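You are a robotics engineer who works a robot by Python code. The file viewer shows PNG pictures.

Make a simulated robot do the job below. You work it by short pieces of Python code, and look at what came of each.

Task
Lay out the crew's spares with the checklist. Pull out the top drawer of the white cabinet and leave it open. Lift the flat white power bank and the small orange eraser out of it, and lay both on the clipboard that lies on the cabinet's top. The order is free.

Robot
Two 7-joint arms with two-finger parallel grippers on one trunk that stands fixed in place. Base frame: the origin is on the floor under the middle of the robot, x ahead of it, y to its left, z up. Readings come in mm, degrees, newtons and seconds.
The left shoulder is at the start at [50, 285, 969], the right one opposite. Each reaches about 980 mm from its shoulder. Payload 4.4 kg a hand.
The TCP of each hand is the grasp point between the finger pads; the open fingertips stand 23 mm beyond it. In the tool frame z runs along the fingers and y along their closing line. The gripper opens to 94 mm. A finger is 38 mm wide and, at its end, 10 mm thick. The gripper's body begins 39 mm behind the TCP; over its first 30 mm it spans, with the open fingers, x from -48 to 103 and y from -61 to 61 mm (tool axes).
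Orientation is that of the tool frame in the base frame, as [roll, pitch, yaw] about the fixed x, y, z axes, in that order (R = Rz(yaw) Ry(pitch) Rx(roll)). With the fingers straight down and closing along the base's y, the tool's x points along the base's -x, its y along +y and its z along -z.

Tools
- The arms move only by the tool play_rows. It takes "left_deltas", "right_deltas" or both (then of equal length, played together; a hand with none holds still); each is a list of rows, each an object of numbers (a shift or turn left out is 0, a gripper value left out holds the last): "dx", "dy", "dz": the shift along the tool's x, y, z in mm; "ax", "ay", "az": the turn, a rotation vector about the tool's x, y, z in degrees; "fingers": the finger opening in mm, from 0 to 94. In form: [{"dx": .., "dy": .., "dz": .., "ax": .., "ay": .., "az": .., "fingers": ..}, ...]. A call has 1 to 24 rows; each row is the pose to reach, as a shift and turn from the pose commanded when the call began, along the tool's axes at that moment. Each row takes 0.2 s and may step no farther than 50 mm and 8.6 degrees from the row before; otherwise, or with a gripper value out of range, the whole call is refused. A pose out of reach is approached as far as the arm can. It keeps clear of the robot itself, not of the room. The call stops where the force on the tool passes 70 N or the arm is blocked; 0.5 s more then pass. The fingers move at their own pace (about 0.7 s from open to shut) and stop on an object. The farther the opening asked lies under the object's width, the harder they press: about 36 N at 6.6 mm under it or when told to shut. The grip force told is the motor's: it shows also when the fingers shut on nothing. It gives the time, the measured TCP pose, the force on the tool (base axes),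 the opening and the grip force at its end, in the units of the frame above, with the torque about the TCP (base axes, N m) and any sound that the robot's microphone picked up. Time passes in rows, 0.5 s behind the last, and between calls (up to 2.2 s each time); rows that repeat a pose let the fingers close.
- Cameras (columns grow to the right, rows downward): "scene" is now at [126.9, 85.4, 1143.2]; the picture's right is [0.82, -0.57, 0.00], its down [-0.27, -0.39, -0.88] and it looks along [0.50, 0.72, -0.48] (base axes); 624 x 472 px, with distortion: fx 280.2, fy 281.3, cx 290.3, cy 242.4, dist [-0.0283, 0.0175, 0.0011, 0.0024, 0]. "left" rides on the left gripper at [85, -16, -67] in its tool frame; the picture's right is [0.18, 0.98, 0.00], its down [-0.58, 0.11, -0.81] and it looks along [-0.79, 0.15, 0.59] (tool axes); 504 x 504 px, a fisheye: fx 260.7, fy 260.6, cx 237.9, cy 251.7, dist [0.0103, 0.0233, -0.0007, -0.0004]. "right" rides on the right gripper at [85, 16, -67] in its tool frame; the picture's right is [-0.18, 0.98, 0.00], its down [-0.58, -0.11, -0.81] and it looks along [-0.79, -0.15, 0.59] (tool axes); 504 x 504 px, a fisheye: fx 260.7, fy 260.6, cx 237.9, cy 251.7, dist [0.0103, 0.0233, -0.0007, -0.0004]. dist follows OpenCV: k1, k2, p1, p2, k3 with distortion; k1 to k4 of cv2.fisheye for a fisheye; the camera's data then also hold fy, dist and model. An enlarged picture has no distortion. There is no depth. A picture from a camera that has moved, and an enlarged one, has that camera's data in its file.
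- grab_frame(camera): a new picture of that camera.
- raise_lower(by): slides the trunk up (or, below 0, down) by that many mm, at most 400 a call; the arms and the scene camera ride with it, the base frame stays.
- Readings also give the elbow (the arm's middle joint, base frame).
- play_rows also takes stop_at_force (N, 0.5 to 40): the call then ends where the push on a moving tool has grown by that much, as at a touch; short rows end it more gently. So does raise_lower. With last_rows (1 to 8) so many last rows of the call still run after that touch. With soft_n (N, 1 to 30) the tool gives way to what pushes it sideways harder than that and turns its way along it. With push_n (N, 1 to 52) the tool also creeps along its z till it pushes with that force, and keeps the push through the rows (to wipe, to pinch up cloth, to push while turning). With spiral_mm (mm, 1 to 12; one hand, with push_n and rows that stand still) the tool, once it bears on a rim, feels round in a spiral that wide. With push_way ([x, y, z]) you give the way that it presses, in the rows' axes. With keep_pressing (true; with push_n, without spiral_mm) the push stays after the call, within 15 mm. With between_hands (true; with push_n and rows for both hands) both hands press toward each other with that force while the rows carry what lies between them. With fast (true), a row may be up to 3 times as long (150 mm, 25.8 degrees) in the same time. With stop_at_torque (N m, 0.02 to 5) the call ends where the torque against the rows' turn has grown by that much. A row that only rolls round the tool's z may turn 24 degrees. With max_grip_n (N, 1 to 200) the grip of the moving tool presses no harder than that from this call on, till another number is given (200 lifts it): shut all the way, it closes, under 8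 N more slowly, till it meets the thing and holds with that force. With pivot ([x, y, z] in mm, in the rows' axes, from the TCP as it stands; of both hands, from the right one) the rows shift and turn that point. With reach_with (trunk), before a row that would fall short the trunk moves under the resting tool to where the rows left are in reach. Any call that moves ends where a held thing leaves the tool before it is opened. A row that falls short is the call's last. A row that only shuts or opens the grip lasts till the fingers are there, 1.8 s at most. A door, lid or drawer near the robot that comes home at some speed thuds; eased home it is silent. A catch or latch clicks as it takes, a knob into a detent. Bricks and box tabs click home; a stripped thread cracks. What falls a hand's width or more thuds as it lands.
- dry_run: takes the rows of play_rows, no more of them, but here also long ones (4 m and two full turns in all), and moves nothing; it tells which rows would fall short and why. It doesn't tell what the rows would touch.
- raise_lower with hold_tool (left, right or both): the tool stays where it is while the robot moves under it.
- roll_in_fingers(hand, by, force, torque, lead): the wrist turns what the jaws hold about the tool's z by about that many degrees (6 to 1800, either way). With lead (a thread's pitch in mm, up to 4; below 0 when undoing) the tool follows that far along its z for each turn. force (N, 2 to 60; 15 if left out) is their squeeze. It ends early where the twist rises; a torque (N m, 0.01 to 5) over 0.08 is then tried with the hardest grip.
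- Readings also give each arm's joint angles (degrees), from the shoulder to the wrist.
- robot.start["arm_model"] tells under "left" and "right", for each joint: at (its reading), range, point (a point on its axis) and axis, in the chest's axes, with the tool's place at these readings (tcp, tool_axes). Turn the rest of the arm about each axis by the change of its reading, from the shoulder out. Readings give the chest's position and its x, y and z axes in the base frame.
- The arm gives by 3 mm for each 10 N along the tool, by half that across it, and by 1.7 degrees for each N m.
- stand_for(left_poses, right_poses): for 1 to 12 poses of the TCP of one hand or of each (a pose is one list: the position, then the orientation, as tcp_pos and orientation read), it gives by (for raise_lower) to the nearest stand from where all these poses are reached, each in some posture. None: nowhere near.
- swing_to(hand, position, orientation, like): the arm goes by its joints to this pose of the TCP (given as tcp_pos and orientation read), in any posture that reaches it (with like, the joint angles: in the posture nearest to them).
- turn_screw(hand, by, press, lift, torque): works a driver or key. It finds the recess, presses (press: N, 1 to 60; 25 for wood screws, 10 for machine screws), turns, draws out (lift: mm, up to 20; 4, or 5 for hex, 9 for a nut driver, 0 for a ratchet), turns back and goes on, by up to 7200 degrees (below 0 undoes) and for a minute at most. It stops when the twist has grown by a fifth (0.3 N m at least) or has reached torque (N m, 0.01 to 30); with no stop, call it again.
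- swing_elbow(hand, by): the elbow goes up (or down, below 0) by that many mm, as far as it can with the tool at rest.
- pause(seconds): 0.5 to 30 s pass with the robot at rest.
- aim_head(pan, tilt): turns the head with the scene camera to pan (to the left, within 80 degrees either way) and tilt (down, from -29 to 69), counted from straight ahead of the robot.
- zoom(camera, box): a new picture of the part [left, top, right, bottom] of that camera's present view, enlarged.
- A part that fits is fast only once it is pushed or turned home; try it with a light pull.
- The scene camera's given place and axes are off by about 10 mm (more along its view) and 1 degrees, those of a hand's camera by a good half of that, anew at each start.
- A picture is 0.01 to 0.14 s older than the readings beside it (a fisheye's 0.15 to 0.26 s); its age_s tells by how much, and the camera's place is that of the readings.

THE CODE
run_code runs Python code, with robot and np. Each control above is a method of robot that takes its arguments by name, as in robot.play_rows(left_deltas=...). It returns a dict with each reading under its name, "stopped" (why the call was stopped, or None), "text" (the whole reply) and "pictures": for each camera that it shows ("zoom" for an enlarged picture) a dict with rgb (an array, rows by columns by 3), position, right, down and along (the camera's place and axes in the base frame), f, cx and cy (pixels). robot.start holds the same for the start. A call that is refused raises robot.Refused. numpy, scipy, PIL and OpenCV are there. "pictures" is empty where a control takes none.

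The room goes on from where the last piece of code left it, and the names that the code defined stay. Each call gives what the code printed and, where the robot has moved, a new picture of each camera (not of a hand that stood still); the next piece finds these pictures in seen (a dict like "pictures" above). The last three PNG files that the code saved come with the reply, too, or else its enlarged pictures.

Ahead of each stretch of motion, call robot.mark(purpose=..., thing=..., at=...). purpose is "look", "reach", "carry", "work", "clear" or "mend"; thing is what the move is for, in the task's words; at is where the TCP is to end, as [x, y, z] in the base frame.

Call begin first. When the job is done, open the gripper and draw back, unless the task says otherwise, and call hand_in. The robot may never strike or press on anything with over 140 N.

Request:
begin()

```text
The code runs in /workdir/runs/start0.
t: 0.0
left_tcp_pos: [357.1, 408.2, 1120.6]
left_orientation: [180.0, 0.0, -179.9]
left_wrist_force: [1.3, 0.2, 0.4]
left_moment: [-0.01, -0.03, 0.01]
left_grip_width: 93.7
left_grip_force: 0.0
left_joint angles: [154.0, 71.6, -111.3, 118.4, 127.5, -115.2, 51.6]
left_elbow: [121.9, 679.1, 1101.6]
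right_tcp_pos: [588.2, 43.6, 1101.9]
right_orientation: [-180.0, -0.1, 179.8]
right_wrist_force: [0.2, -0.5, -1.0]
right_moment: [0.01, 0.01, 0.03]
right_grip_width: 94.1
right_grip_force: 0.0
right_joint angles: [107.9, 3.9, -72.7, 69.5, -78.7, 113.1, -109.3]
right_elbow: [446.3, -295.1, 1102.1]
trunk travel left (down, up): [-48.0, 515.0]
chest position: [0.5, 0.5, 969.5]
chest axes: [[1.0, -0.0004, 0.0], [0.0004, 1.0, 0.0], [0.0, 0.0, 1.0]]
head pan, tilt: [55.2, 28.7]
at 0 s; pictures: scene, right, left
```

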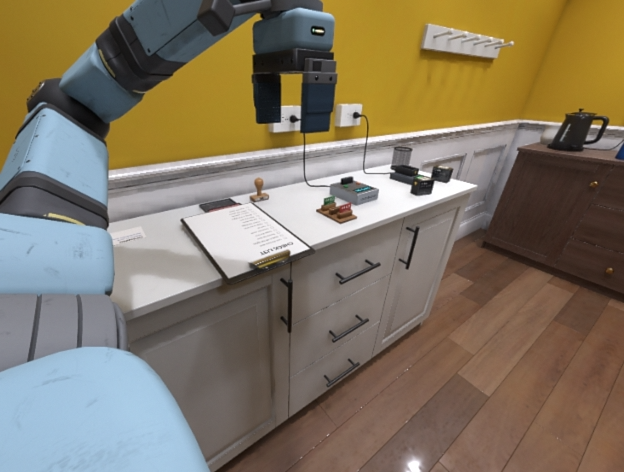

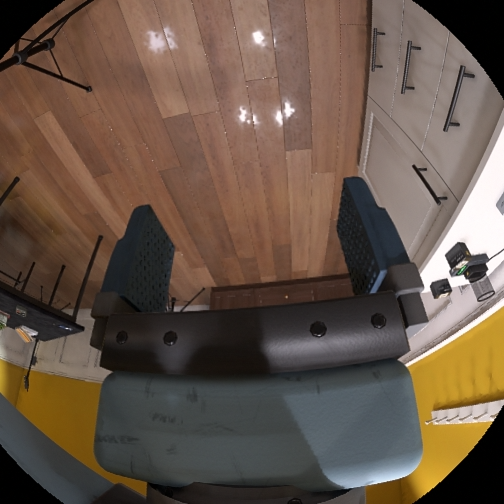

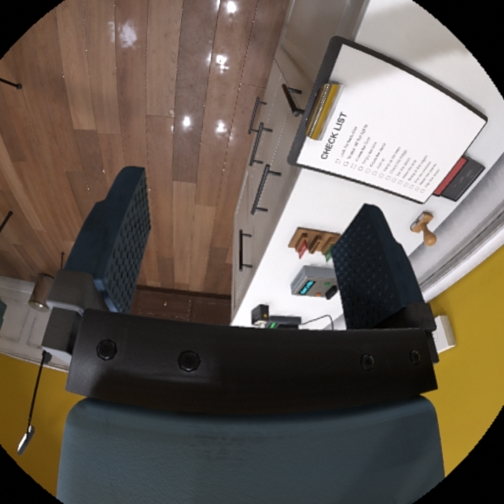

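```python
import cv2, json
from PIL import Image
from scipy.spatial.transform import Rotation as Rot
S=robot.start
print(S.keys())
for k,p in S['pictures'].items():
    print(k,{a:(b if a!='rgb' else b.shape) for a,b in p.items()})
print(S['arm_model'])
z=robot.zoom(camera='scene',box=[170,160,470,400])
print({a:(b if a!='rgb' else b.shape) for a,b in z['pictures']['zoom'].items()})
z1=z['pictures']['zoom']
z2=robot.zoom(camera='left',box=[220,30,420,230])['pictures']['zoom']
z3=robot.zoom(camera='right',box=[350,10,500,160])['pictures']['zoom']
```

```text
dict_keys(['stopped', 'text', 't', 'left_tcp_pos', 'left_orientation', 'left_wrist_force', 'left_moment', 'left_grip_width', 'left_grip_force', 'left_joint angles', 'left_elbow', 'right_tcp_pos', 'right_orientation', 'right_wrist_force', 'right_moment', 'right_grip_width', 'right_grip_force', 'right_joint angles', 'right_elbow', 'trunk travel left (down, up)', 'chest position', 'chest axes', 'head pan, tilt', 'pictures', 'arm_model'])
scene {'position': array([ 126.9,   85.4, 1143.2]), 'right': array([ 0.8204, -0.5717,  0.    ]), 'down': array([-0.2748, -0.3943, -0.8769]), 'along': array([ 0.5014,  0.7195, -0.4806]), 'f': 280.2, 'cx': 290.3, 'cy': 242.4, 'fy': 281.3, 'dist': array([-0.0283,  0.0175,  0.0011,  0.0024,  0.    ]), 'model': 'radial', 'age_s': 0.032, 'rgb': (472, 624, 3)}
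right {'position': array([ 503.3,   60. , 1168.2]), 'right': array([ 1.861e-01,  9.826e-01, -5.000e-04]), 'down': array([ 0.5817, -0.1098,  0.806 ]), 'along': array([ 0.7918, -0.1502, -0.592 ]), 'f': 260.7, 'cx': 237.9, 'cy': 251.7, 'fy': 260.6, 'dist': array([ 0.0103,  0.0233, -0.0007, -0.0004]), 'model': 'fisheye', 'age_s': 0.207, 'rgb': (504, 504, 3)}
left {'position': array([ 270.3,  392.5, 1186.8]), 'right': array([-0.1841,  0.9829, -0.0018]), 'down': array([0.5821, 0.1105, 0.8056]), 'along': array([ 0.7921,  0.1473, -0.5925]), 'f': 260.7, 'cx': 237.9, 'cy': 251.7, 'fy': 260.6, 'dist': array([ 0.0103,  0.0233, -0.0007, -0.0004]), 'model': 'fisheye', 'age_s': 0.17, 'rgb': (504, 504, 3)}
{'left': {'at': [154.03, 71.63, -111.3, 118.35, 127.53, -115.17, 51.57], 'range': [[-66.0, 170.0], [-23.0, 147.0], [-147.0, 147.0], [2.0, 144.0], [-164.0, 164.0], [-115.0, 115.0], [-172.0, 172.0]], 'point': [[50.0, 209.4, 0.0], [50.0, 285.0, 0.0], [67.4, 404.6, 35.7], [122.2, 677.7, 131.7], [203.5, 600.9, 197.2], [356.5, 408.0, 312.8], [356.5, 408.0, 257.8]], 'axis': [[0.0, -1.0, 0.0], [-0.899, 0.0, 0.4379], [-0.138, -0.949, -0.2833], [0.6867, 0.1145, -0.7179], [-0.5626, 0.7091, -0.4251], [-0.7834, -0.6215, 0.0001], [0.0002, -0.0001, 1.0]], 'slides': [False, False, False, False, False, False, False], 'tcp': [356.5, 408.0, 150.8], 'tool_axes': [[-1.0, 0.0, 0.0002], [0.0, 1.0, 0.0001], [-0.0002, 0.0001, -1.0]]}, 'right': {'at': [107.88, 3.93, -72.66, 69.5, -78.69, 113.08, -109.29], 'range': [[-66.0, 170.0], [-23.0, 147.0], [-147.0, 147.0], [2.0, 144.0], [-164.0, 164.0], [-115.0, 115.0], [-172.0, 172.0]], 'point': [[50.0, -209.4, 0.0], [50.0, -285.0, 0.0], [169.6, -293.6, 38.6], [448.2, -294.8, 134.7], [505.2, -191.6, 188.5], [588.3, 44.5, 295.1], [588.3, 44.4, 240.1]], 'axis': [[0.0, -1.0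, 0.0], [0.307, 0.0, -0.9517], [0.9495, -0.0686, 0.3063], [-0.3125, -0.2974, 0.9022], [0.3052, 0.8679, 0.3918], [-0.9434, 0.3317, 0.0], [0.0, -0.0002, -1.0]], 'slides': [False, False, False, False, False, False, False], 'tcp': [588.3, 44.4, 133.1], 'tool_axes': [[-1.0, 0.0015, 0.0], [0.0015, 1.0, -0.0002], [0.0, -0.0002, -1.0]]}}
{'position': array([ 126.9,   85.4, 1143.2]), 'right': array([ 0.8204, -0.5717,  0.    ]), 'down': array([-0.2748, -0.3943, -0.8769]), 'along': array([ 0.5014,  0.7195, -0.4806]), 'f': 546.9, 'cx': 254.5, 'cy': 161.7, 'age_s': 0.032, 'rgb': (471, 624, 3)}
at 0 s; pictures: 002_zoom.png, 003_zoom.png, 004_zoom.png
```

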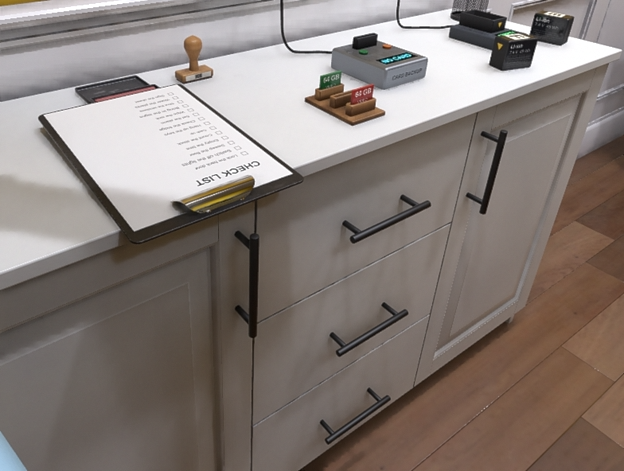

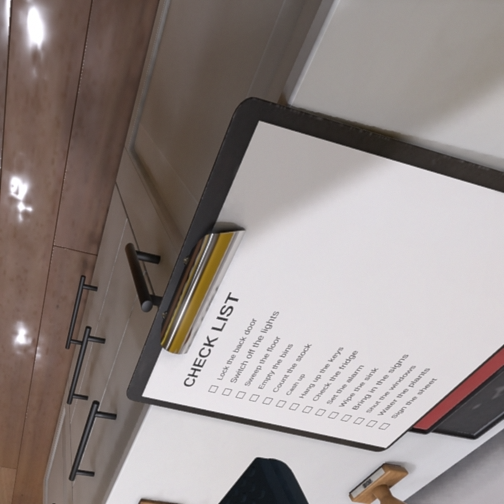

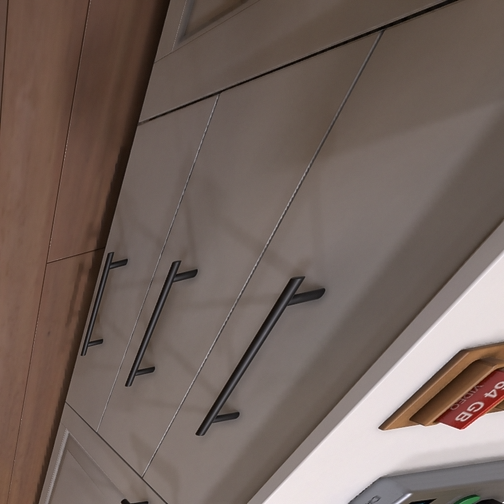

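```python
def ray(p,u,v):
    fx=p['f'];fy=p.get('fy',fx)
    K=np.array([[fx,0,p['cx']],[0,fy,p['cy']],[0,0,1.]])
    pt=np.array([[[u,v]]],float)
    m=p.get('model')
    if m=='fisheye': x,y=cv2.fisheye.undistortPoints(pt,K,np.array(p['dist'],float))[0,0]
    elif m=='radial': x,y=cv2.undistortPoints(pt,K,np.array(p['dist'],float))[0,0]
    else: x,y=(u-p['cx'])/fx,(v-p['cy'])/fy
    d=x*np.array(p['right'])+y*np.array(p['down'])+np.array(p['along'])
    return np.array(p['position'],float),d/np.linalg.norm(d)
def proj(p,X):
    X=np.atleast_2d(np.array(X,float))-p['position']
    c=np.stack([X@p['right'],X@p['down'],X@p['along']],1)
    fx=p['f'];fy=p.get('fy',fx)
    K=np.array([[fx,0,p['cx']],[0,fy,p['cy']],[0,0,1.]])
    m=p.get('model')
    if m=='fisheye': return cv2.fisheye.projectPoints(c[None],np.zeros(3),np.zeros(3),K,np.array(p['dist'],float))[0][0]
    d=np.array(p['dist'],float) if m=='radial' else np.zeros(5)
    return cv2.projectPoints(c,np.zeros(3),np.zeros(3),K,d)[0][:,0]
def tri(*obs):
    A=np.zeros((3,3));b=np.zeros(3);rs=[]
    for p,u,v in obs:
        o,d=ray(p,u,v);M=np.eye(3)-np.outer(d,d);A+=M;b+=M@o;rs.append((o,M))
    X=np.linalg.solve(A,b)
    return X.round(1),[round(float(np.linalg.norm(M@(X-o))),1) for o,M in rs]
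def onz(p,u,v,z):
    o,d=ray(p,u,v);return (o+d*(z-o[2])/d[2]).round(1)
print('handle near end',tri((z1,352,240),(z2,96,402),(z3,297,279)))
print('handle far end',tri((z1,429,204),(z2,72,478),(z3,200,433)))
print('handle near end LR',tri((z2,96,402),(z3,297,279)))
print('handle far end LR',tri((z2,72,478),(z3,200,433)))
print('post near base',tri((z1,346,224),(z2,115,417),(z3,323,293)))
print('post far base',tri((z1,403,198),(z2,94,475),(z3,238,415)))
print('h2 near',tri((z1,338,353),(z2,88,328),(z3,177,262)))
print('h2 far',tri((z1,406,312),(z2,70,402),(z3,128,385)))
print('paper corners')
print(tri((z1,134,231),(z2,259,121)))
print(tri((z1,293,174),(z2,141,397)))
print(tri((z1,177,85),(z2,386,446)))
print('door handle top',tri((z1,254,236),(z2,147,305)))
```

```text
handle near end (array([628.9, 539.1, 641.1]), [8.7, 3.6, 6.0])
handle far end (array([800.6, 538.4, 642. ]), [7.5, 1.4, 6.3])
handle near end LR (array([632.6, 537.9, 634. ]), [0.9, 0.9])
handle far end LR (array([805.3, 538.1, 634.8]), [1.4, 1.4])
post near base (array([648.6, 576.5, 643.2]), [5.7, 2.5, 3.8])
post far base (array([782.2, 578.3, 642.2]), [6.0, 2.0, 4.8])
h2 near (array([627.2, 539.9, 400.4]), [10.5, 3.8, 7.5])
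h2 far (array([800.7, 542.6, 395.7]), [10.2, 2.7, 8.1])
paper corners
(array([289.6, 539.2, 805.8]), [0.3, 0.3])
(array([504.2, 541. , 803.2]), [1.3, 1.3])
(array([498.7, 837.5, 829. ]), [0.4, 0.4])
door handle top (array([435.3, 528.6, 744.3]), [0.3, 0.3])
at 0 s; pictures: none, as the robot has not moved
```

```python
from scipy.spatial.transform import Slerp
def Rof(o): return Rot.from_euler('xyz',o,degrees=True)
DOWN=Rof([180,0,180])
def row(p0,R0,p,R,f=None):
    d=R0.inv().apply(np.array(p,float)-p0);a=(R0.inv()*R).as_rotvec(degrees=True)
    r=dict(dx=d[0],dy=d[1],dz=d[2],ax=a[0],ay=a[1],az=a[2])
    if f is not None:r['fingers']=f
    return {k:round(float(v),3) for k,v in r.items()}
P0=np.array(S['left_tcp_pos']);R0=Rof(S['left_orientation'])
H=np.array([716,538,637.])
for a in (50,40,30):
    Rg=Rot.from_euler('x',90-a,degrees=True)*DOWN
    zt=Rg.apply([0,0,1])
    rows=[row(P0,R0,H-90*zt,Rg),row(P0,R0,H,Rg)]+[row(P0,R0,H-[0,d,0],Rg) for d in (100,200,300,350)]
    print(a,zt,robot.dry_run(left_deltas=rows))
za=robot.zoom(camera='scene',box=[320,245,400,305])['pictures']['zoom']
zb=robot.zoom(camera='left',box=[225,150,305,230])['pictures']['zoom']
zc=robot.zoom(camera='right',box=[415,55,500,140])['pictures']['zoom']
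```

```text
50 [ 6.16297582e-33  6.42787610e-01 -7.66044443e-01] {'stopped': None, 'text': 'every row is in reach', 'every row is in reach': '', 'pictures': {}}
40 [ 1.84889275e-32  7.66044443e-01 -6.42787610e-01] {'stopped': None, 'text': 'every row is in reach', 'every row is in reach': '', 'pictures': {}}
30 [ 1.84889275e-32  8.66025404e-01 -5.00000000e-01] {'stopped': None, 'text': 'every row is in reach', 'every row is in reach': '', 'pictures': {}}
at 0 s; pictures: scene, 008_zoom.png, 009_zoom.png, 010_zoom.png
```

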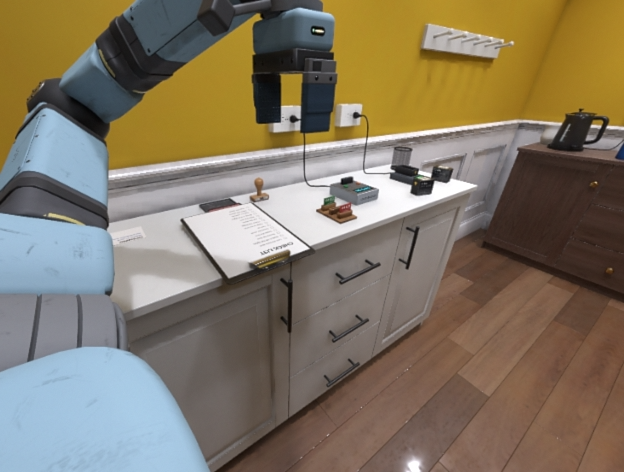

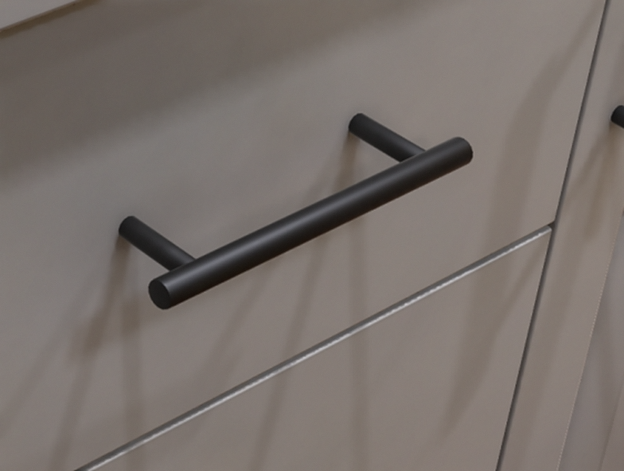

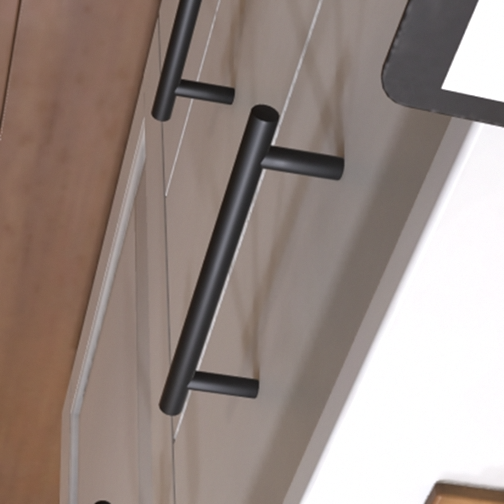

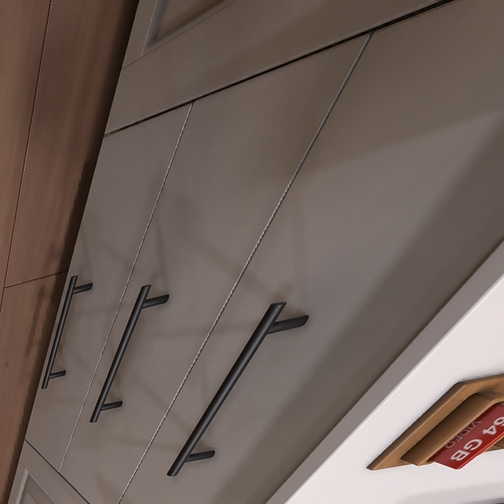

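```python
print(tri((za,159,293),(zb,265,114),(zc,279,304)),tri((zb,265,114),(zc,279,304)))
print(tri((za,463,150),(zb,171,407),(zc,172,475)),tri((zb,171,407),(zc,172,475)))
print(tri((za,127,228),(zb,341,168),(zc,306,320)),tri((zb,341,168),(zc,306,320)))
print(tri((za,356,124),(zb,256,389),(zc,213,454)),tri((zb,256,389),(zc,213,454)))
AM=S['arm_model']
def fk(q,hand='left',chest=np.array([0.5,0.5,969.5])):
    m=AM[hand];R=np.eye(3);t=np.zeros(3);pts=[]
    for i in range(7):
        p=np.array(m['point'][i]);ax=np.array(m['axis'][i]);ax=ax/np.linalg.norm(ax)
        pts.append(R@p+t+chest)
        Ri=Rot.from_rotvec(ax*np.radians(q[i]-m['at'][i])).as_matrix()
        t=R@(p-Ri@p)+t;R=R@Ri
    return R@np.array(m['tcp'])+t+chest, R@np.array(m['tool_axes']).T, np.array(pts)
def ikpath(q,poses,chest=np.array([0.5,0.5,969.5])):
    q=np.array(q,float);out=[];lo,hi=np.array(AM['left']['range']).T
    def err(q,p,R):
        a,b,_=fk(q,chest=chest);return np.r_[p-a,(R*Rot.from_matrix(b).inv()).as_rotvec()*300]
    for p,R in poses:
        for it in range(15):
            e=err(q,p,R)
            if np.linalg.norm(e)<.1:break
            J=np.stack([(e-err(q+np.eye(7)[i]*.01,p,R))/.01 for i in range(7)],1)
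            q=np.clip(q+J.T@np.linalg.solve(J@J.T+.05*np.eye(6),e),lo,hi)
        out.append((q.copy(),fk(q,chest=chest)[2],np.linalg.norm(e)))
    return out
np.set_printoptions(precision=1,suppress=True,linewidth=160)
Rg=Rot.from_euler('x',55,degrees=True)*DOWN;zt=Rg.apply([0,0,1])
sl=Slerp([0,1],Rot.concatenate([R0,Rg]))
poses=[(P0+(H-90*zt-P0)*s,sl(s)) for s in np.linspace(0,1,11)]+[(H-[0,d,0],Rg) for d in (0,100,200,300)]
for (p,R),(q,pts,e) in zip(poses,ikpath(S['left_joint angles'],poses)): print(p,q,pts[3],round(e,1))
```

```text
(array([628.6, 538.7, 642.5]), [8.3, 3.1, 5.8]) (array([632. , 537.6, 635.7]), [0.5, 0.5])
(array([802.2, 539. , 642.5]), [7.9, 2.3, 5.7]) (array([806.4, 537.6, 636.9]), [0.8, 0.8])
(array([648.4, 578.4, 642.3]), [7.2, 2.9, 4.8]) (array([651.4, 577.6, 636.8]), [0.5, 0.5])
(array([781.2, 578.3, 642.7]), [7.9, 2.6, 5.5]) (array([785. , 576.8, 637.8]), [0.7, 0.7])
[ 357.1  408.2 1120.6] [ 154.2   71.5 -111.5  118.3  127.6 -115.    51.6] [ 122.6  678.  1101.9] 0.6
[ 393.   413.8 1077.4] [ 149.6   70.4 -114.8  119.2  118.6 -112.7   48.6] [ 137.8  675.  1101.7] 0.0
[ 428.9  419.4 1034.2] [ 144.8   68.3 -118.3  118.9  110.  -109.6   46.5] [ 157.3  669.2 1104.3] 0.0
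[464.8 425.  991. ] [ 139.8   65.3 -121.8  117.5  102.  -106.3   45.4] [ 181.7  659.9 1108.6] 0.0
[500.7 430.6 947.8] [ 134.7   61.5 -125.1  114.8   94.9 -102.8   45.2] [ 211.4  646.6 1112.5] 0.0
[536.5 436.2 904.6] [ 129.4   56.9 -128.1  110.9   88.7  -99.5   45.5] [ 245.6  628.9 1113.7] 0.0
[572.4 441.8 861.4] [ 123.9   51.9 -130.8  105.8   83.5  -96.5   46.3] [ 282.9  606.5 1109.9] 0.0
[608.3 447.5 818.2] [ 118.2   46.4 -133.    99.3   79.2  -94.1   47. ] [ 321.4  579.7 1099.2] 0.0
[644.2 453.1 775. ] [ 112.2   40.8 -134.9   91.4   75.7  -92.    47.4] [ 358.9  548.9 1080.3] 0.0
[680.1 458.7 731.8] [ 105.9   34.9 -136.5   82.    73.   -90.3   47.1] [ 393.4  514.3 1052.2] 0.0
[716.  464.3 688.6] [  99.    28.7 -138.    70.5   71.   -88.8   45.7] [ 422.9  475.5 1013.7] 0.1
[716. 538. 637.] [  93.8   31.7 -139.9   63.8   68.2  -81.1   43. ] [414.9 495.  978.5] 0.0
[716. 438. 637.] [  93.4   25.  -137.4   66.6   71.   -87.6   48.5] [437.1 450.6 978. ] 0.0
[716. 338. 637.] [  92.    17.  -134.4   65.4   74.4  -93.3   52.4] [456.6 394.4 969.6] 0.0
[716. 238. 637.] [  89.7    7.7 -131.4   60.1   77.6  -98.2   54.3] [468.6 326.8 954. ] 0.0
at 0 s; pictures: none, as the robot has not moved
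```

```python
from scipy.interpolate import CubicSpline, PchipInterpolator
CMD={'p':P0.copy(),'R':R0,'f':94.}
def show(r):
    print('t',r['t'],'stopped',r['stopped'])
    for k in r:
        if k.startswith('left_') or 'sound' in k or k=='chest position': print('  ',k,r[k])
def plan(pts,R=None,f=None,step=40,astep=7,nmin=2,ease=True,rspan=(0,1),fspan=(0,1),rad=40):
    # polyline with rounded corners from the commanded pose, eased in and out
    P=[CMD['p']]+[np.array(p,float) for p in pts]
    dense=[P[0]]
    for i in range(1,len(P)-1):
        a,b,c=P[i-1],P[i],P[i+1]
        r1=min(rad,np.linalg.norm(b-a)/2);r2=min(rad,np.linalg.norm(c-b)/2)
        s=b+(a-b)/np.linalg.norm(a-b)*r1;e=b+(c-b)/np.linalg.norm(c-b)*r2
        for t in np.linspace(0,1,15): dense.append((1-t)**2*s+2*t*(1-t)*b+t*t*e)
    dense.append(P[-1]);dense=np.array(dense)
    L=np.r_[0,np.cumsum(np.linalg.norm(np.diff(dense,axis=0),axis=1)+1e-9)]
    R=CMD['R'] if R is None else R
    ang=np.degrees((CMD['R'].inv()*R).magnitude())
    sl=Slerp([0,1],Rot.concatenate([CMD['R'],R]))
    span=lambda s,ab:np.clip((s-ab[0])/(ab[1]-ab[0]),0,1)
    for n in range(nmin,200):
        k=np.arange(n)+.5
        w=np.minimum(1,np.minimum(k,n-k)/2.5) if ease else np.ones(n)
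        s=np.cumsum(w)/w.sum();sr=span(s,rspan)
        if np.max(np.diff(np.r_[0,s]))*L[-1]<=step and np.max(np.diff(np.r_[0,sr]))*ang<=astep:break
    return [(np.array([np.interp(si*L[-1],L,dense[:,j]) for j in range(3)]),sl(min(1,ri)),None if f is None else CMD['f']+(f-CMD['f'])*span(si,fspan)) for si,ri in zip(s,sr)]
def rows_of(pl): return [row(CMD['p'],CMD['R'],p,R,f) for p,R,f in pl]
def play(pl,**kw):
    global last
    r=robot.play_rows(left_deltas=rows_of(pl),**kw);last=r
    p,R,f=pl[-1]
    if r['stopped'] or kw.get('soft_n') or kw.get('push_n') or np.linalg.norm(np.array(r['left_tcp_pos'])-p)>3:
        CMD['p']=np.array(r['left_tcp_pos'],float);CMD['R']=Rof(r['left_orientation'])
    else: CMD['p']=np.array(p,float);CMD['R']=R
    if f is not None:CMD['f']=f
    show(r);return r
H=np.array([718,538,638.])
Rg=Rot.from_euler('x',60,degrees=True)*DOWN;zt=Rg.apply([0,0,1])
pre=H-100*zt
pl=plan([[640,420,800],pre],Rg,42,step=46,rad=80)
print(len(pl),robot.dry_run(left_deltas=rows_of(pl))['text'])
robot.mark(purpose='reach',thing='top drawer handle',at=pre.tolist())
r=play(pl)
```

```text
15 every row is in reach
t 3.4 stopped None
   left_tcp_pos [716.6, 451.1, 687.4]
   left_orientation [120.0, 0.0, 179.9]
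   left_wrist_force [-0.1, 0.6, 0.2]
   left_moment [-0.01, -0.02, -0.02]
   left_grip_width 42.2
   left_grip_force 0.0
   left_joint angles [94.0, 29.6, -129.4, 69.5, 61.8, -96.9, 44.9]
   left_elbow [422.2, 479.3, 980.2]
   chest position [0.0, -0.2, 968.2]
at 3 s; pictures: scene, left
```

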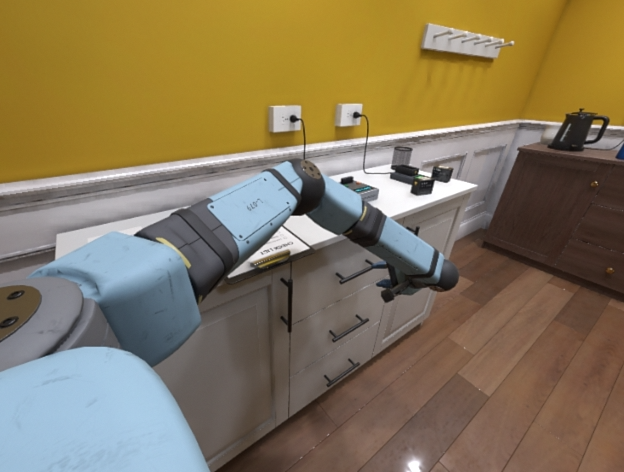

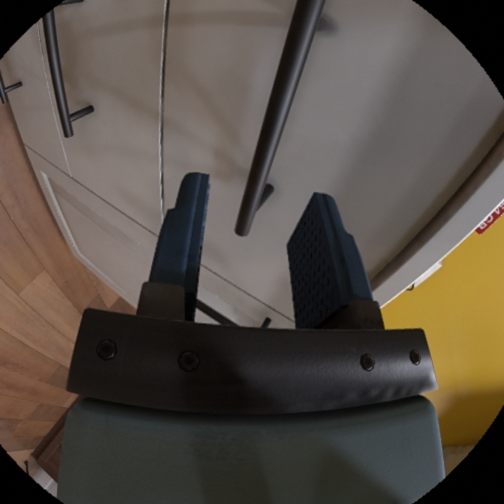

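```python
L1=seen['left']
print(proj(L1,[[632,537.6,636],[718,538,638],[806,537.6,637],[651,577,637],[785,577,637.5]]))
print(tri((L1,241.5,232),(zb,171,407),(zc,172,475)),tri((L1,241.5,232),(zb,171,407)))
print(tri((L1,269,188),(zb,256,389),(zc,213,454)),tri((L1,269,188),(zb,256,389)))
def ony(p,u,v,y):
    o,d=ray(p,u,v);return (o+d*(y-o[1])/d[1]).round(1)
for u,v in [(308,5),(281,100),(257,180)]: print(ony(L1,u,v,538))
```

```text
[[265.3   6. ]
 [239.2 132. ]
 [220.1 216.2]
 [283.7  37.7]
 [245.4 179.2]]
(array([793.7, 526.5, 658.4]), [7.2, 8.5, 7.0]) (array([790.2, 528. , 662.2]), [6.9, 6.9])
(array([772.2, 565.6, 658.8]), [6.3, 6.9, 8.0]) (array([768.8, 567.7, 662.6]), [5.0, 5.0])
[625.3 538.  659.2]
[684.4 538.  660.4]
[749.6 538.  660.8]
at 3 s; pictures: none, as the robot has not moved
```

```python
g=robot.grab_frame(camera='left');L1b=g['pictures']['left']
print({k:v for k,v in g.items() if k!='pictures'})
np.set_printoptions(precision=3)
for p in (L1,L1b):print({a:b for a,b in p.items() if a!='rgb'})
np.set_printoptions(precision=1)
def big(p,box,name,k=4,pts=None):
    im=np.array(Image.fromarray(p['rgb']).crop(box).resize(((box[2]-box[0])*k,(box[3]-box[1])*k),Image.BICUBIC))
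    if pts is not None:
        for u,v in proj(p,pts): cv2.circle(im,(int((u+.5-box[0])*k),int((v+.5-box[1])*k)),3,(255,0,0),-1)
    Image.fromarray(im).save(name)
Pm=np.array(r['left_tcp_pos']);Rm=Rof(r['left_orientation'])
tp=[[x,y,z] for x in(-19,0,19) for y in(-21,21) for z in (23,0)]
big(L1b,(120,100,400,340),'a.png',4,Pm+Rm.apply(tp))
```

```text
{'stopped': None, 'text': 'taken', 'taken': ''}
{'position': array([632.2, 383.9, 707.5]), 'right': array([-0.186,  0.493,  0.85 ]), 'down': array([ 0.581, -0.642,  0.499]), 'along': array([ 0.792,  0.587, -0.167]), 'f': 260.7, 'cx': 237.9, 'cy': 251.7, 'fy': 260.6, 'dist': array([ 0.01 ,  0.023, -0.001, -0.   ]), 'model': 'fisheye', 'age_s': 0.186}
{'position': array([632.2, 383.9, 707.5]), 'right': array([-0.186,  0.493,  0.85 ]), 'down': array([ 0.581, -0.642,  0.499]), 'along': array([ 0.792,  0.587, -0.167]), 'f': 260.7, 'cx': 237.9, 'cy': 251.7, 'fy': 260.6, 'dist': array([ 0.01 ,  0.023, -0.001, -0.   ]), 'model': 'fisheye', 'age_s': 0.186}
at 3 s; pictures: a.png
```

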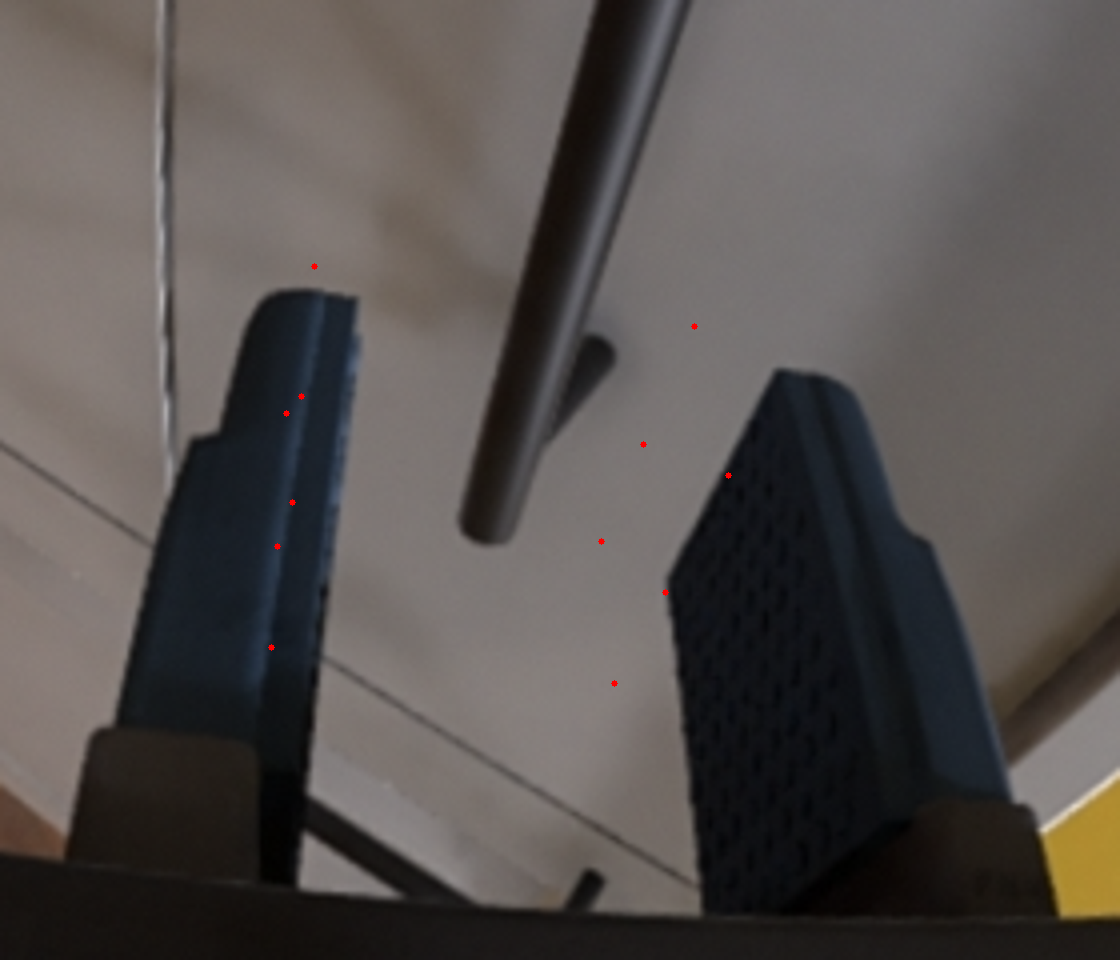

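```python
L0=S['pictures']['left'];R0p=S['pictures']['right'];S0=S['pictures']['scene']
big(L0,(100,140,420,340),'a.png',4)
big(R0p,(100,140,420,340),'b.png',4)
big(L1b,(0,0,504,340),'c.png',3)
```

```text
at 3 s; pictures: a.png, b.png, c.png
```

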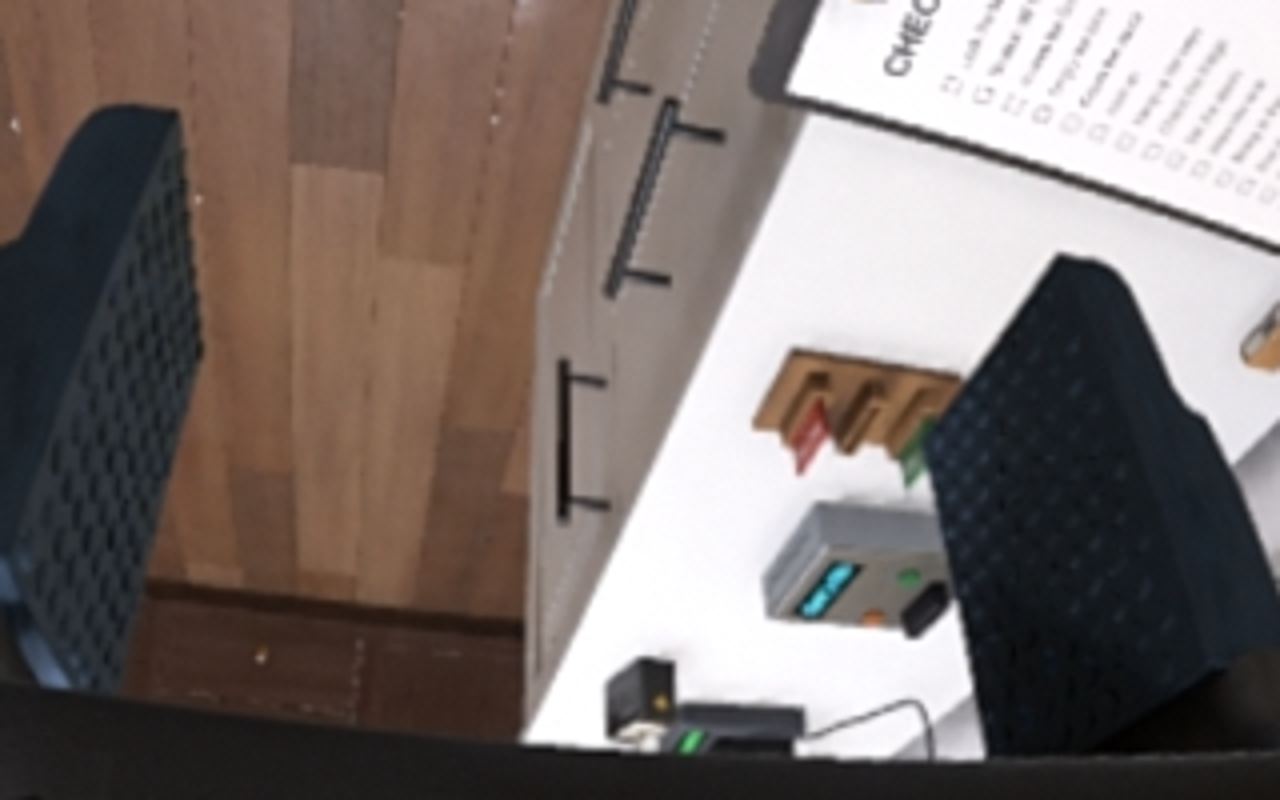

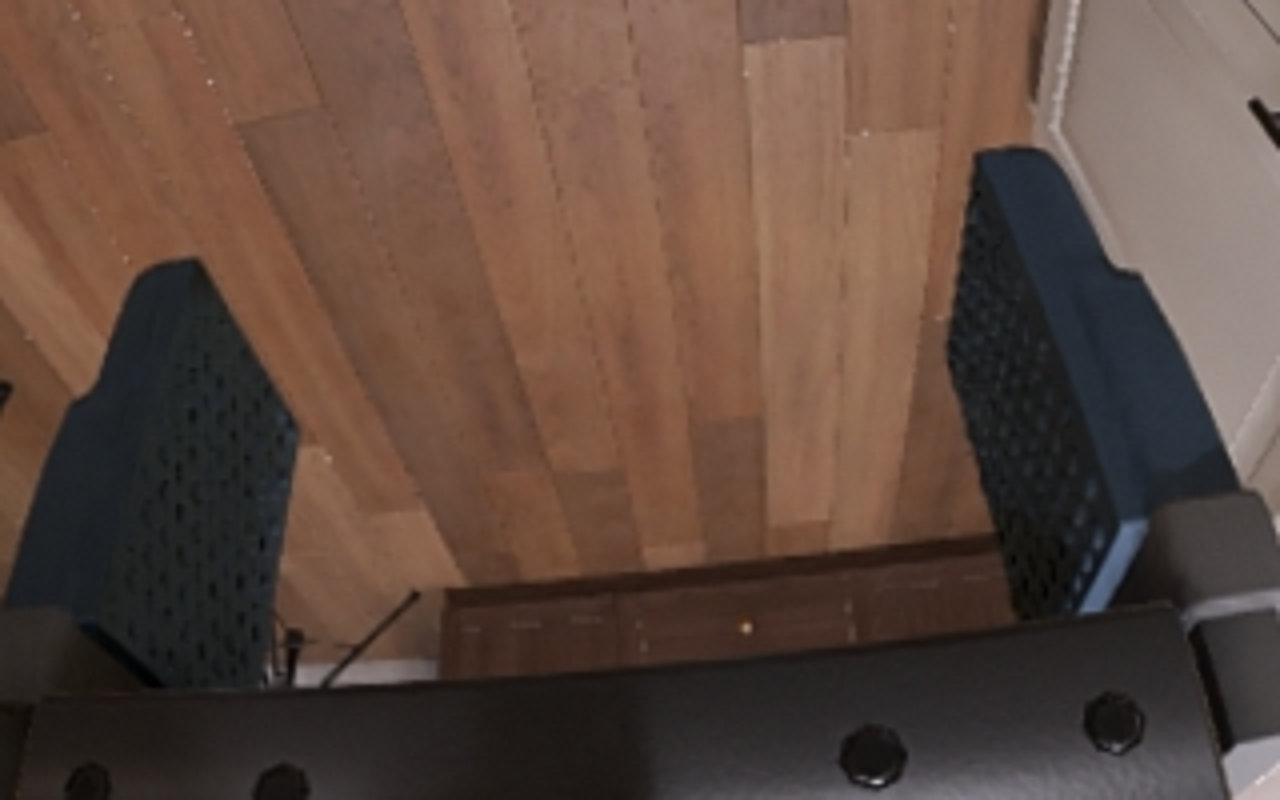

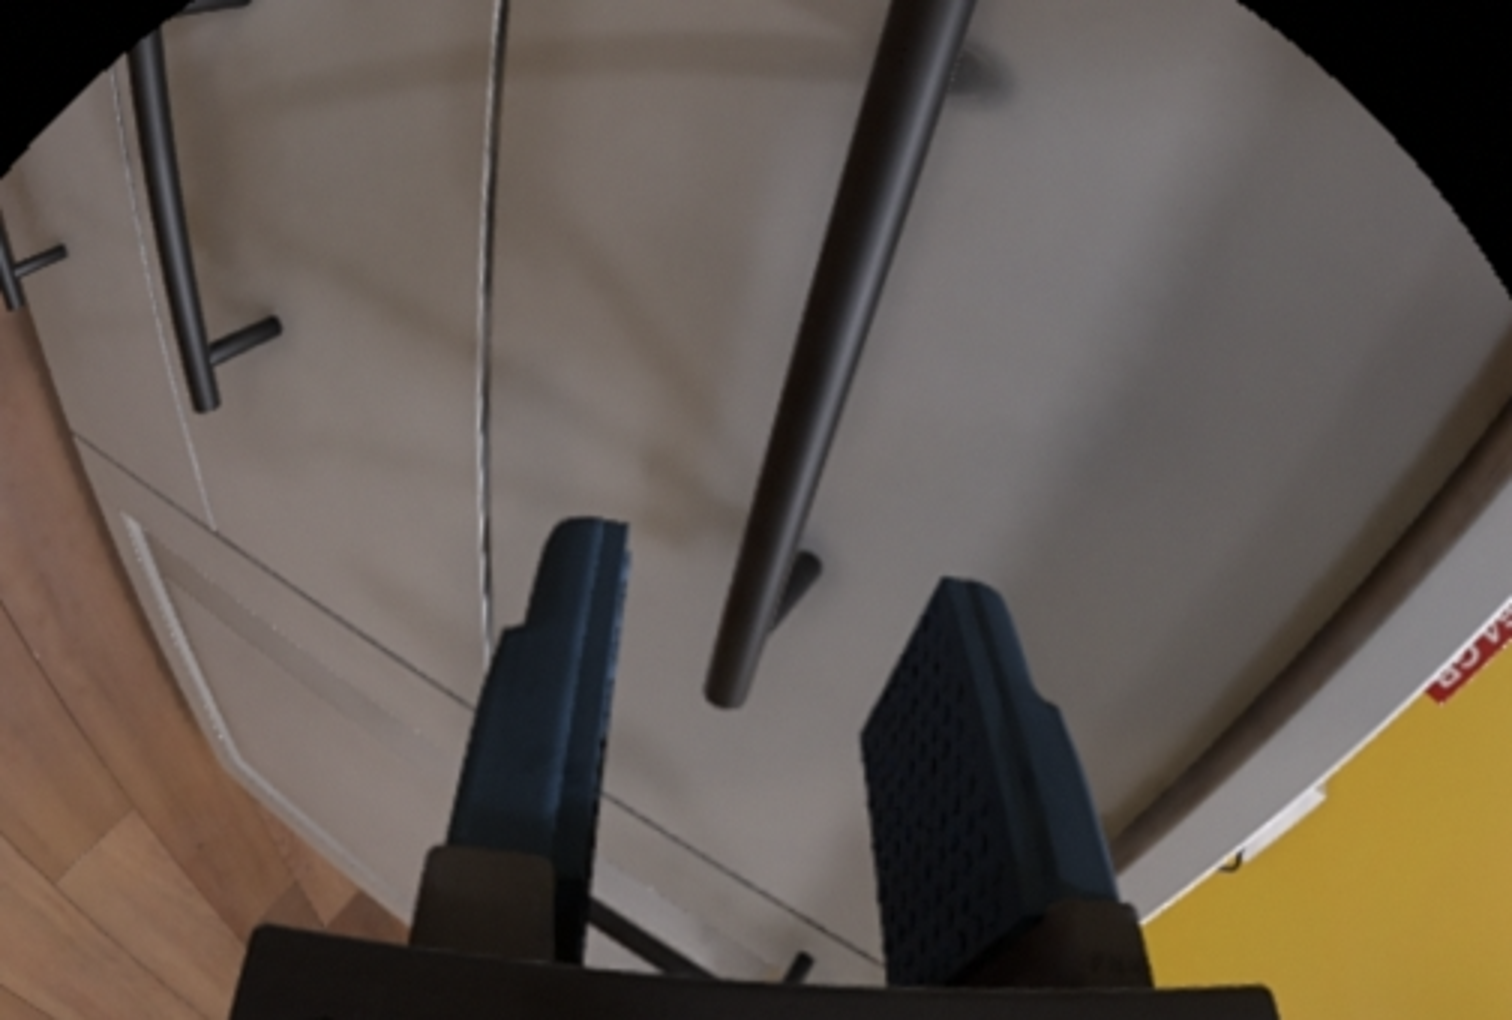

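```python
from scipy.optimize import least_squares
def corr(p,x):
    A=np.array([p['right'],p['down'],p['along']]).T
    B=A@Rot.from_rotvec(x[3:],degrees=True).as_matrix()
    q=dict(p);q['position']=np.array(p['position'])+A@x[:3];q['right'],q['down'],q['along']=B.T
    return q
c4=lambda u,v:(u/4+99.5,v/4+139.5)
c3=lambda u,v:(u/3-.5,v/3-.5)
Lc,Rc,Sc=0,1,2
W={
'h1n':[(Sc,za,159,293),(Lc,zb,265,114),(Rc,zc,279,304)],
'h1f':[(Sc,za,463,150),(Lc,zb,171,407),(Rc,zc,172,475),(Lc,L1,*c3(725,697))],
'p1n':[(Sc,za,127,228),(Lc,zb,341,168),(Rc,zc,306,320)],
'p1f':[(Sc,za,356,124),(Lc,zb,256,389),(Rc,zc,213,454),(Lc,L1,*c3(808,563))],
'h2f':[(Sc,z1,406,312),(Lc,zb,161,116),(Rc,zc,94,420),(Lc,L1,*c3(206,405))],
'p2f':[(Sc,z1,384,305),(Lc,zb,232,96),(Rc,zc,121,404),(Lc,L1,*c3(275,325))],
'h3f':[(Sc,z1,388,398),(Lc,z2,68,347),(Rc,zc,45,387),(Lc,L1,*c3(15,305))],
'p3f':[(Sc,z1,369,390),(Lc,z2,83,341),(Rc,zc,65,373),(Lc,L1,*c3(63,251))],
'h2n':[(Sc,z1,338,353),(Lc,z2,88,328),(Rc,zc,146,286)],
'h3n':[(Sc,z1,328,441),(Lc,z2,84,277),(Rc,zc,75,277)],
'knob':[(Lc,L0,*c4(261,656)),(Rc,R0p,*c4(745,627))],
'pap':[(Sc,z1,134,231),(Lc,z2,259,121)],
'pap2':[(Sc,z1,293,174),(Lc,z2,141,397)],
}
for i,(a,b) in enumerate([((292,165),(744,43)),((384,172),(846,36)),((463,265),(940,130)),((293,474),(762,418)),((230,470),(692,422)),((442,428),(922,320))]):
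    W['F%d'%i]=[(Lc,L0,*c4(*a)),(Rc,R0p,*c4(*b))]
PR=np.array(S['right_tcp_pos']);RR=Rof(S['right_orientation'])
FG=[(Lc,L0,P0,R0,1,-46.9,*c4(178,110)),(Lc,L0,P0,R0,-1,-46.9,*c4(203,350)),(Lc,L0,P0,R0,1,46.9,*c4(1057,254)),(Lc,L0,P0,R0,-1,46.9,*c4(925,438)),
(Lc,L1,Pm,Rm,1,-21,208.8,173.8),(Lc,L1,Pm,Rm,1,21,313.8,191.8),(Lc,L1,Pm,Rm,-1,21,286.3,245),
(Rc,R0p,PR,RR,1,-47,*c4(197,258)),(Rc,R0p,PR,RR,-1,-47,*c4(299,432)),(Rc,R0p,PR,RR,1,47,*c4(975,153)),(Rc,R0p,PR,RR,-1,47,*c4(947,357))]
def bundle():
    names=list(W);X0=np.array([tri(*[o[1:] for o in W[n]])[0] for n in names])
    def ang(c,p,u,v,X,x):
        o,d=ray(corr(p,x[6*c:6*c+6]),u,v);e=X-o;return (e/np.linalg.norm(e)-d)*260
    def res(x):
        X=x[21:].reshape(-1,3);out=[x[:18]/np.array([4]*3+[.6]*3+[4]*3+[.6]*3+[8,8,12]+[1]*3),(x[18:21]-[17,23,0])/[2,.7,.7]]
        for n,Xi in zip(names,X):
            for o in W[n]:out.append(ang(*o,Xi,x)/.6)
            if n[0]=='F':out.append([Xi[2]/2])
        for c,p,P,R,sx,y,u,v in FG: out.append(ang(c,p,u,v,P+R.apply([sx*x[18],y+np.sign(y)*x[20],x[19]]),x)/1.)
        return np.concatenate(out)
    s=least_squares(res,np.r_[np.zeros(18),17,23,0,X0.ravel()],loss='soft_l1')
    x=s.x;print('cost',s.cost,x[:18].reshape(3,6).round(2).tolist(),x[18:21])
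    for n,Xi in zip(names,x[21:].reshape(-1,3)):print(n,Xi,[round(float(np.linalg.norm(ang(*o,Xi,x))),1) for o in W[n]])
    print([round(float(np.linalg.norm(ang(c,p,u,v,P+R.apply([sx*x[18],y+np.sign(y)*x[20],x[19]]),x))),1) for c,p,P,R,sx,y,u,v in FG])
    return x[:18].reshape(3,6)
CAL=bundle()
```

```text
cost 39.892563872559535 [[-5.69, -3.39, 7.35, -0.03, -0.69, -0.2], [-5.33, -2.79, -10.36, -0.27, -0.04, -0.08], [4.8, -0.51, -5.85, -0.53, 0.61, -0.39]] [18.1 22.9  0.9]
h1n [619.2 517.  657.9] [0.1, 0.0, 0.1]
h1f [787.7 515.8 658.5] [0.1, 0.5, 0.4, 0.2]
p1n [637.8 554.6 658.6] [0.3, 0.0, 0.2]
p1f [767.1 554.6 658. ] [0.1, 0.2, 0.3, 0.1]
h2f [784.8 515.7 423.6] [0.1, 0.3, 0.2, 0.0]
p2f [766.5 553.9 422. ] [0.3, 0.1, 0.2, 0.2]
h3f [786.2 518.5 181.9] [0.1, 0.1, 0.1, 0.0]
p3f [767.6 555.6 181. ] [0.2, 1.0, 0.3, 0.3]
h2n [619.5 516.3 421.5] [0.4, 0.2, 0.3]
h3n [621.6 518.8 181.5] [0.1, 0.1, 0.1]
knob [2537.1   87.5  189.9] [0.2, 0.2]
pap [296.  529.1 801.4] [0.0, 0.0]
pap2 [509.  528.2 800.8] [0.1, 0.0]
F0 [1245.2  163.8    0.1] [0.5, 0.4]
F1 [1246.   298.5   -0.1] [0.4, 0.4]
F2 [1415.6  434.8   -0. ] [0.7, 0.6]
F3 [2048.5  153.8   -0. ] [0.2, 0.2]
F4 [2046.2   23.1    0.1] [0.8, 0.6]
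F5 [1828.7  440.2    0. ] [0.4, 0.4]
[3.6, 2.3, 1.9, 2.2, 4.6, 4.7, 5.5, 0.5, 1.0, 0.6, 0.4]
at 3 s; pictures: none, as the robot has not moved
```

```python
def tcp_from_cam(p,R,c): return np.array(p['position'])-R.apply([85,-16 if c==Lc else 16,-67])
FG=[(c,p,tcp_from_cam(p,R,c),R,sx,y,u,v) for c,p,P,R,sx,y,u,v in FG]
CAL=bundle()
cl=lambda p:corr(p,CAL[0]);cr=lambda p:corr(p,CAL[1]);cs=lambda p:corr(p,CAL[2])
for u,v in [(256,330),(451,222),(257,205),(476,112)]:print('drawer front',ony(cs(z1),u,v,554.5))
for u,v in [(0,274),(300,171),(620,50)]:print('top edge',onz(cs(z1),u,v,797))
for u,v in [(134,231),(293,174),(177,85),(44,115)]:print('paper',onz(cs(z1),u,v,801))
print(onz(cl(z2),377,448,801))
```

```text
cost 16.192803145719473 [[-5.37, -4.27, 7.75, -0.1, -0.61, -0.21], [-5.55, -3.73, -9.43, -0.31, 0.07, -0.03], [4.75, 0.3, -5.21, -0.47, 0.57, -0.44]] [18.2 22.9  0.6]
h1n [619.5 518.2 657.2] [0.2, 0.0, 0.1]
h1f [787.6 516.8 658.6] [0.1, 0.6, 0.3, 0.2]
p1n [638.1 555.8 658. ] [0.2, 0.0, 0.2]
p1f [767.  555.7 658. ] [0.1, 0.1, 0.2, 0.0]
h2f [785.4 517.3 422.9] [0.1, 0.3, 0.2, 0.0]
p2f [767.1 555.4 421.4] [0.3, 0.1, 0.2, 0.2]
h3f [786.9 520.1 181.4] [0.1, 0.1, 0.1, 0.1]
p3f [768.4 557.2 180.6] [0.2, 1.0, 0.3, 0.3]
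h2n [620.  517.7 420.8] [0.4, 0.2, 0.3]
h3n [622.4 520.4 180.7] [0.1, 0.1, 0.1]
knob [2538.6   91.2  190.9] [0.2, 0.2]
pap [296.  529.7 800.8] [0.0, 0.0]
pap2 [508.9 529.  800.3] [0.0, 0.0]
F0 [1246.3  166.3    0.1] [0.5, 0.4]
F1 [1247.1  301.    -0.1] [0.4, 0.4]
F2 [1416.8  437.6   -0. ] [0.8, 0.7]
F3 [2050.7  157.2   -0. ] [0.2, 0.2]
F4 [2048.2   26.5    0.1] [0.8, 0.6]
F5 [1830.5  443.5    0. ] [0.4, 0.4]
[0.4, 0.6, 1.2, 0.6, 0.4, 1.0, 1.1, 0.3, 0.6, 0.4, 0.2]
drawer front [474.5 554.5 529.8]
drawer front [927.  554.5 544.6]
drawer front [472.6 554.5 753.5]
drawer front [926.7 554.5 771.8]
top edge [164.8 542.8 797. ]
top edge [524.5 534.3 797. ]
top edge [1408.9  550.3  797. ]
paper [295.8 529.4 801. ]
paper [508.  528.2 801. ]
paper [531.4 875.5 801. ]
paper [306.1 876.  801. ]
[522.7 841.  801. ]
at 3 s; pictures: none, as the robot has not moved
```

```python
print('back edge',onz(cs(z1),0,101,797),onz(cs(z1),240,56,797))
H=np.array([703.5,517.5,658.]);G=H-1.5*zt
robot.mark(purpose='reach',thing='top drawer handle',at=G.tolist())
pl=plan([G-38*zt,G],step=22,rad=15)
pl+=[(G,Rg,0)]
r=play(pl)
```

```text
back edge [266.3 978.7 797. ] [715.4 955.9 797. ]
t 5.6 stopped None
   left_tcp_pos [703.8, 516.0, 657.9]
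   left_orientation [120.2, 0.1, 180.0]
   left_wrist_force [0.7, 3.0, 5.3]
   left_moment [-0.07, 0.15, 0.05]
   left_grip_width 11.6
   left_grip_force 35.7
   left_joint angles [90.3, 36.0, -126.9, 69.0, 55.5, -93.5, 42.9]
   left_elbow [398.4, 519.3, 956.0]
   chest position [-0.2, -0.2, 969.4]
at 6 s; pictures: scene, left
```

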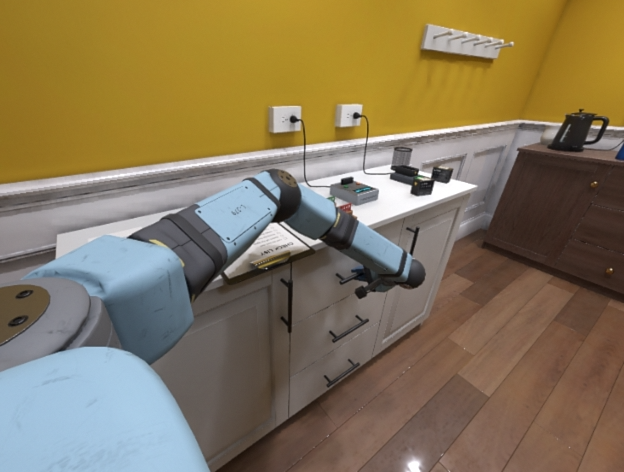

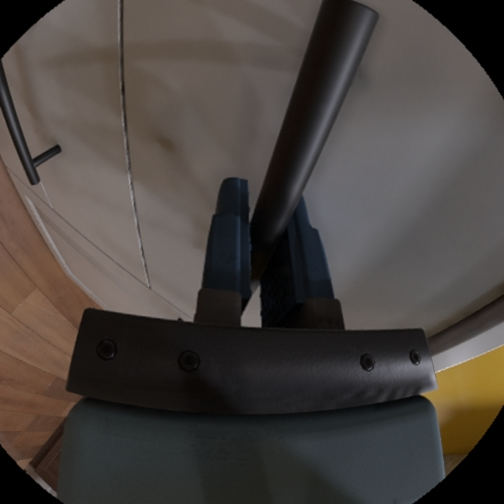

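```python
E=G+[-1,-330,0]
pl=plan([E],step=20)
print(len(pl),robot.dry_run(left_deltas=rows_of(pl))['text'])
robot.mark(purpose='work',thing='top drawer',at=E.tolist())
r=play(pl,stop_at_force=24,soft_n=10)
print(r['text'])
```

```text
19 every row is in reach
t 19.1 stopped stopped in row 18 (left hand): the force on the tool changed by as much as was asked; the commanded pose now lies on the row's line, as far along as the tool got
   left_tcp_pos [703.4, 207.9, 660.1]
   left_orientation [120.2, 0.0, 180.0]
   left_wrist_force [0.4, 2.6, 1.0]
   left_moment [0.08, 0.08, 0.06]
   left_grip_width 11.6
   left_grip_force 35.7
   left_joint angles [82.7, 10.2, -113.2, 61.6, 59.5, -113.7, 52.0]
   left_elbow [462.5, 342.8, 908.9]
   chest position [-0.0, 0.2, 969.2]
t: 19.1
left_tcp_pos: [703.4, 207.9, 660.1]
left_orientation: [120.2, 0.0, 180.0]
left_wrist_force: [0.4, 2.6, 1.0]
left_moment: [0.08, 0.08, 0.06]
left_grip_width: 11.6
left_grip_force: 35.7
left_joint angles: [82.7, 10.2, -113.2, 61.6, 59.5, -113.7, 52.0]
left_elbow: [462.5, 342.8, 908.9]
right_tcp_pos: [587.9, 44.1, 1102.2]
right_orientation: [-180.0, -0.1, 179.8]
right_wrist_force: [-0.2, 0.8, -0.9]
right_moment: [-0.01, -0.02, -0.02]
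right_grip_width: 94.1
right_grip_force: 0.0
right_joint angles: [107.9, 3.9, -72.7, 69.5, -78.7, 113.1, -109.3]
right_elbow: [448.2, -295.2, 1104.2]
left joints allow a turn about the tool's z of: [220.0, -120.0]
trunk travel left (down, up): [-49.0, 515.0]
chest position: [-0.0, 0.2, 969.2]
chest axes: [[1.0, 0.0, 0.0002], [0.0, 1.0, -0.0003], [-0.0002, 0.0003, 1.0]]
head pan, tilt: [55.2, 28.7]
stopped in row 18 (left hand): the force on the tool changed by as much as was asked; the commanded pose now lies on the row's line, as far along as the tool got
at 19 s; pictures: scene, left
```

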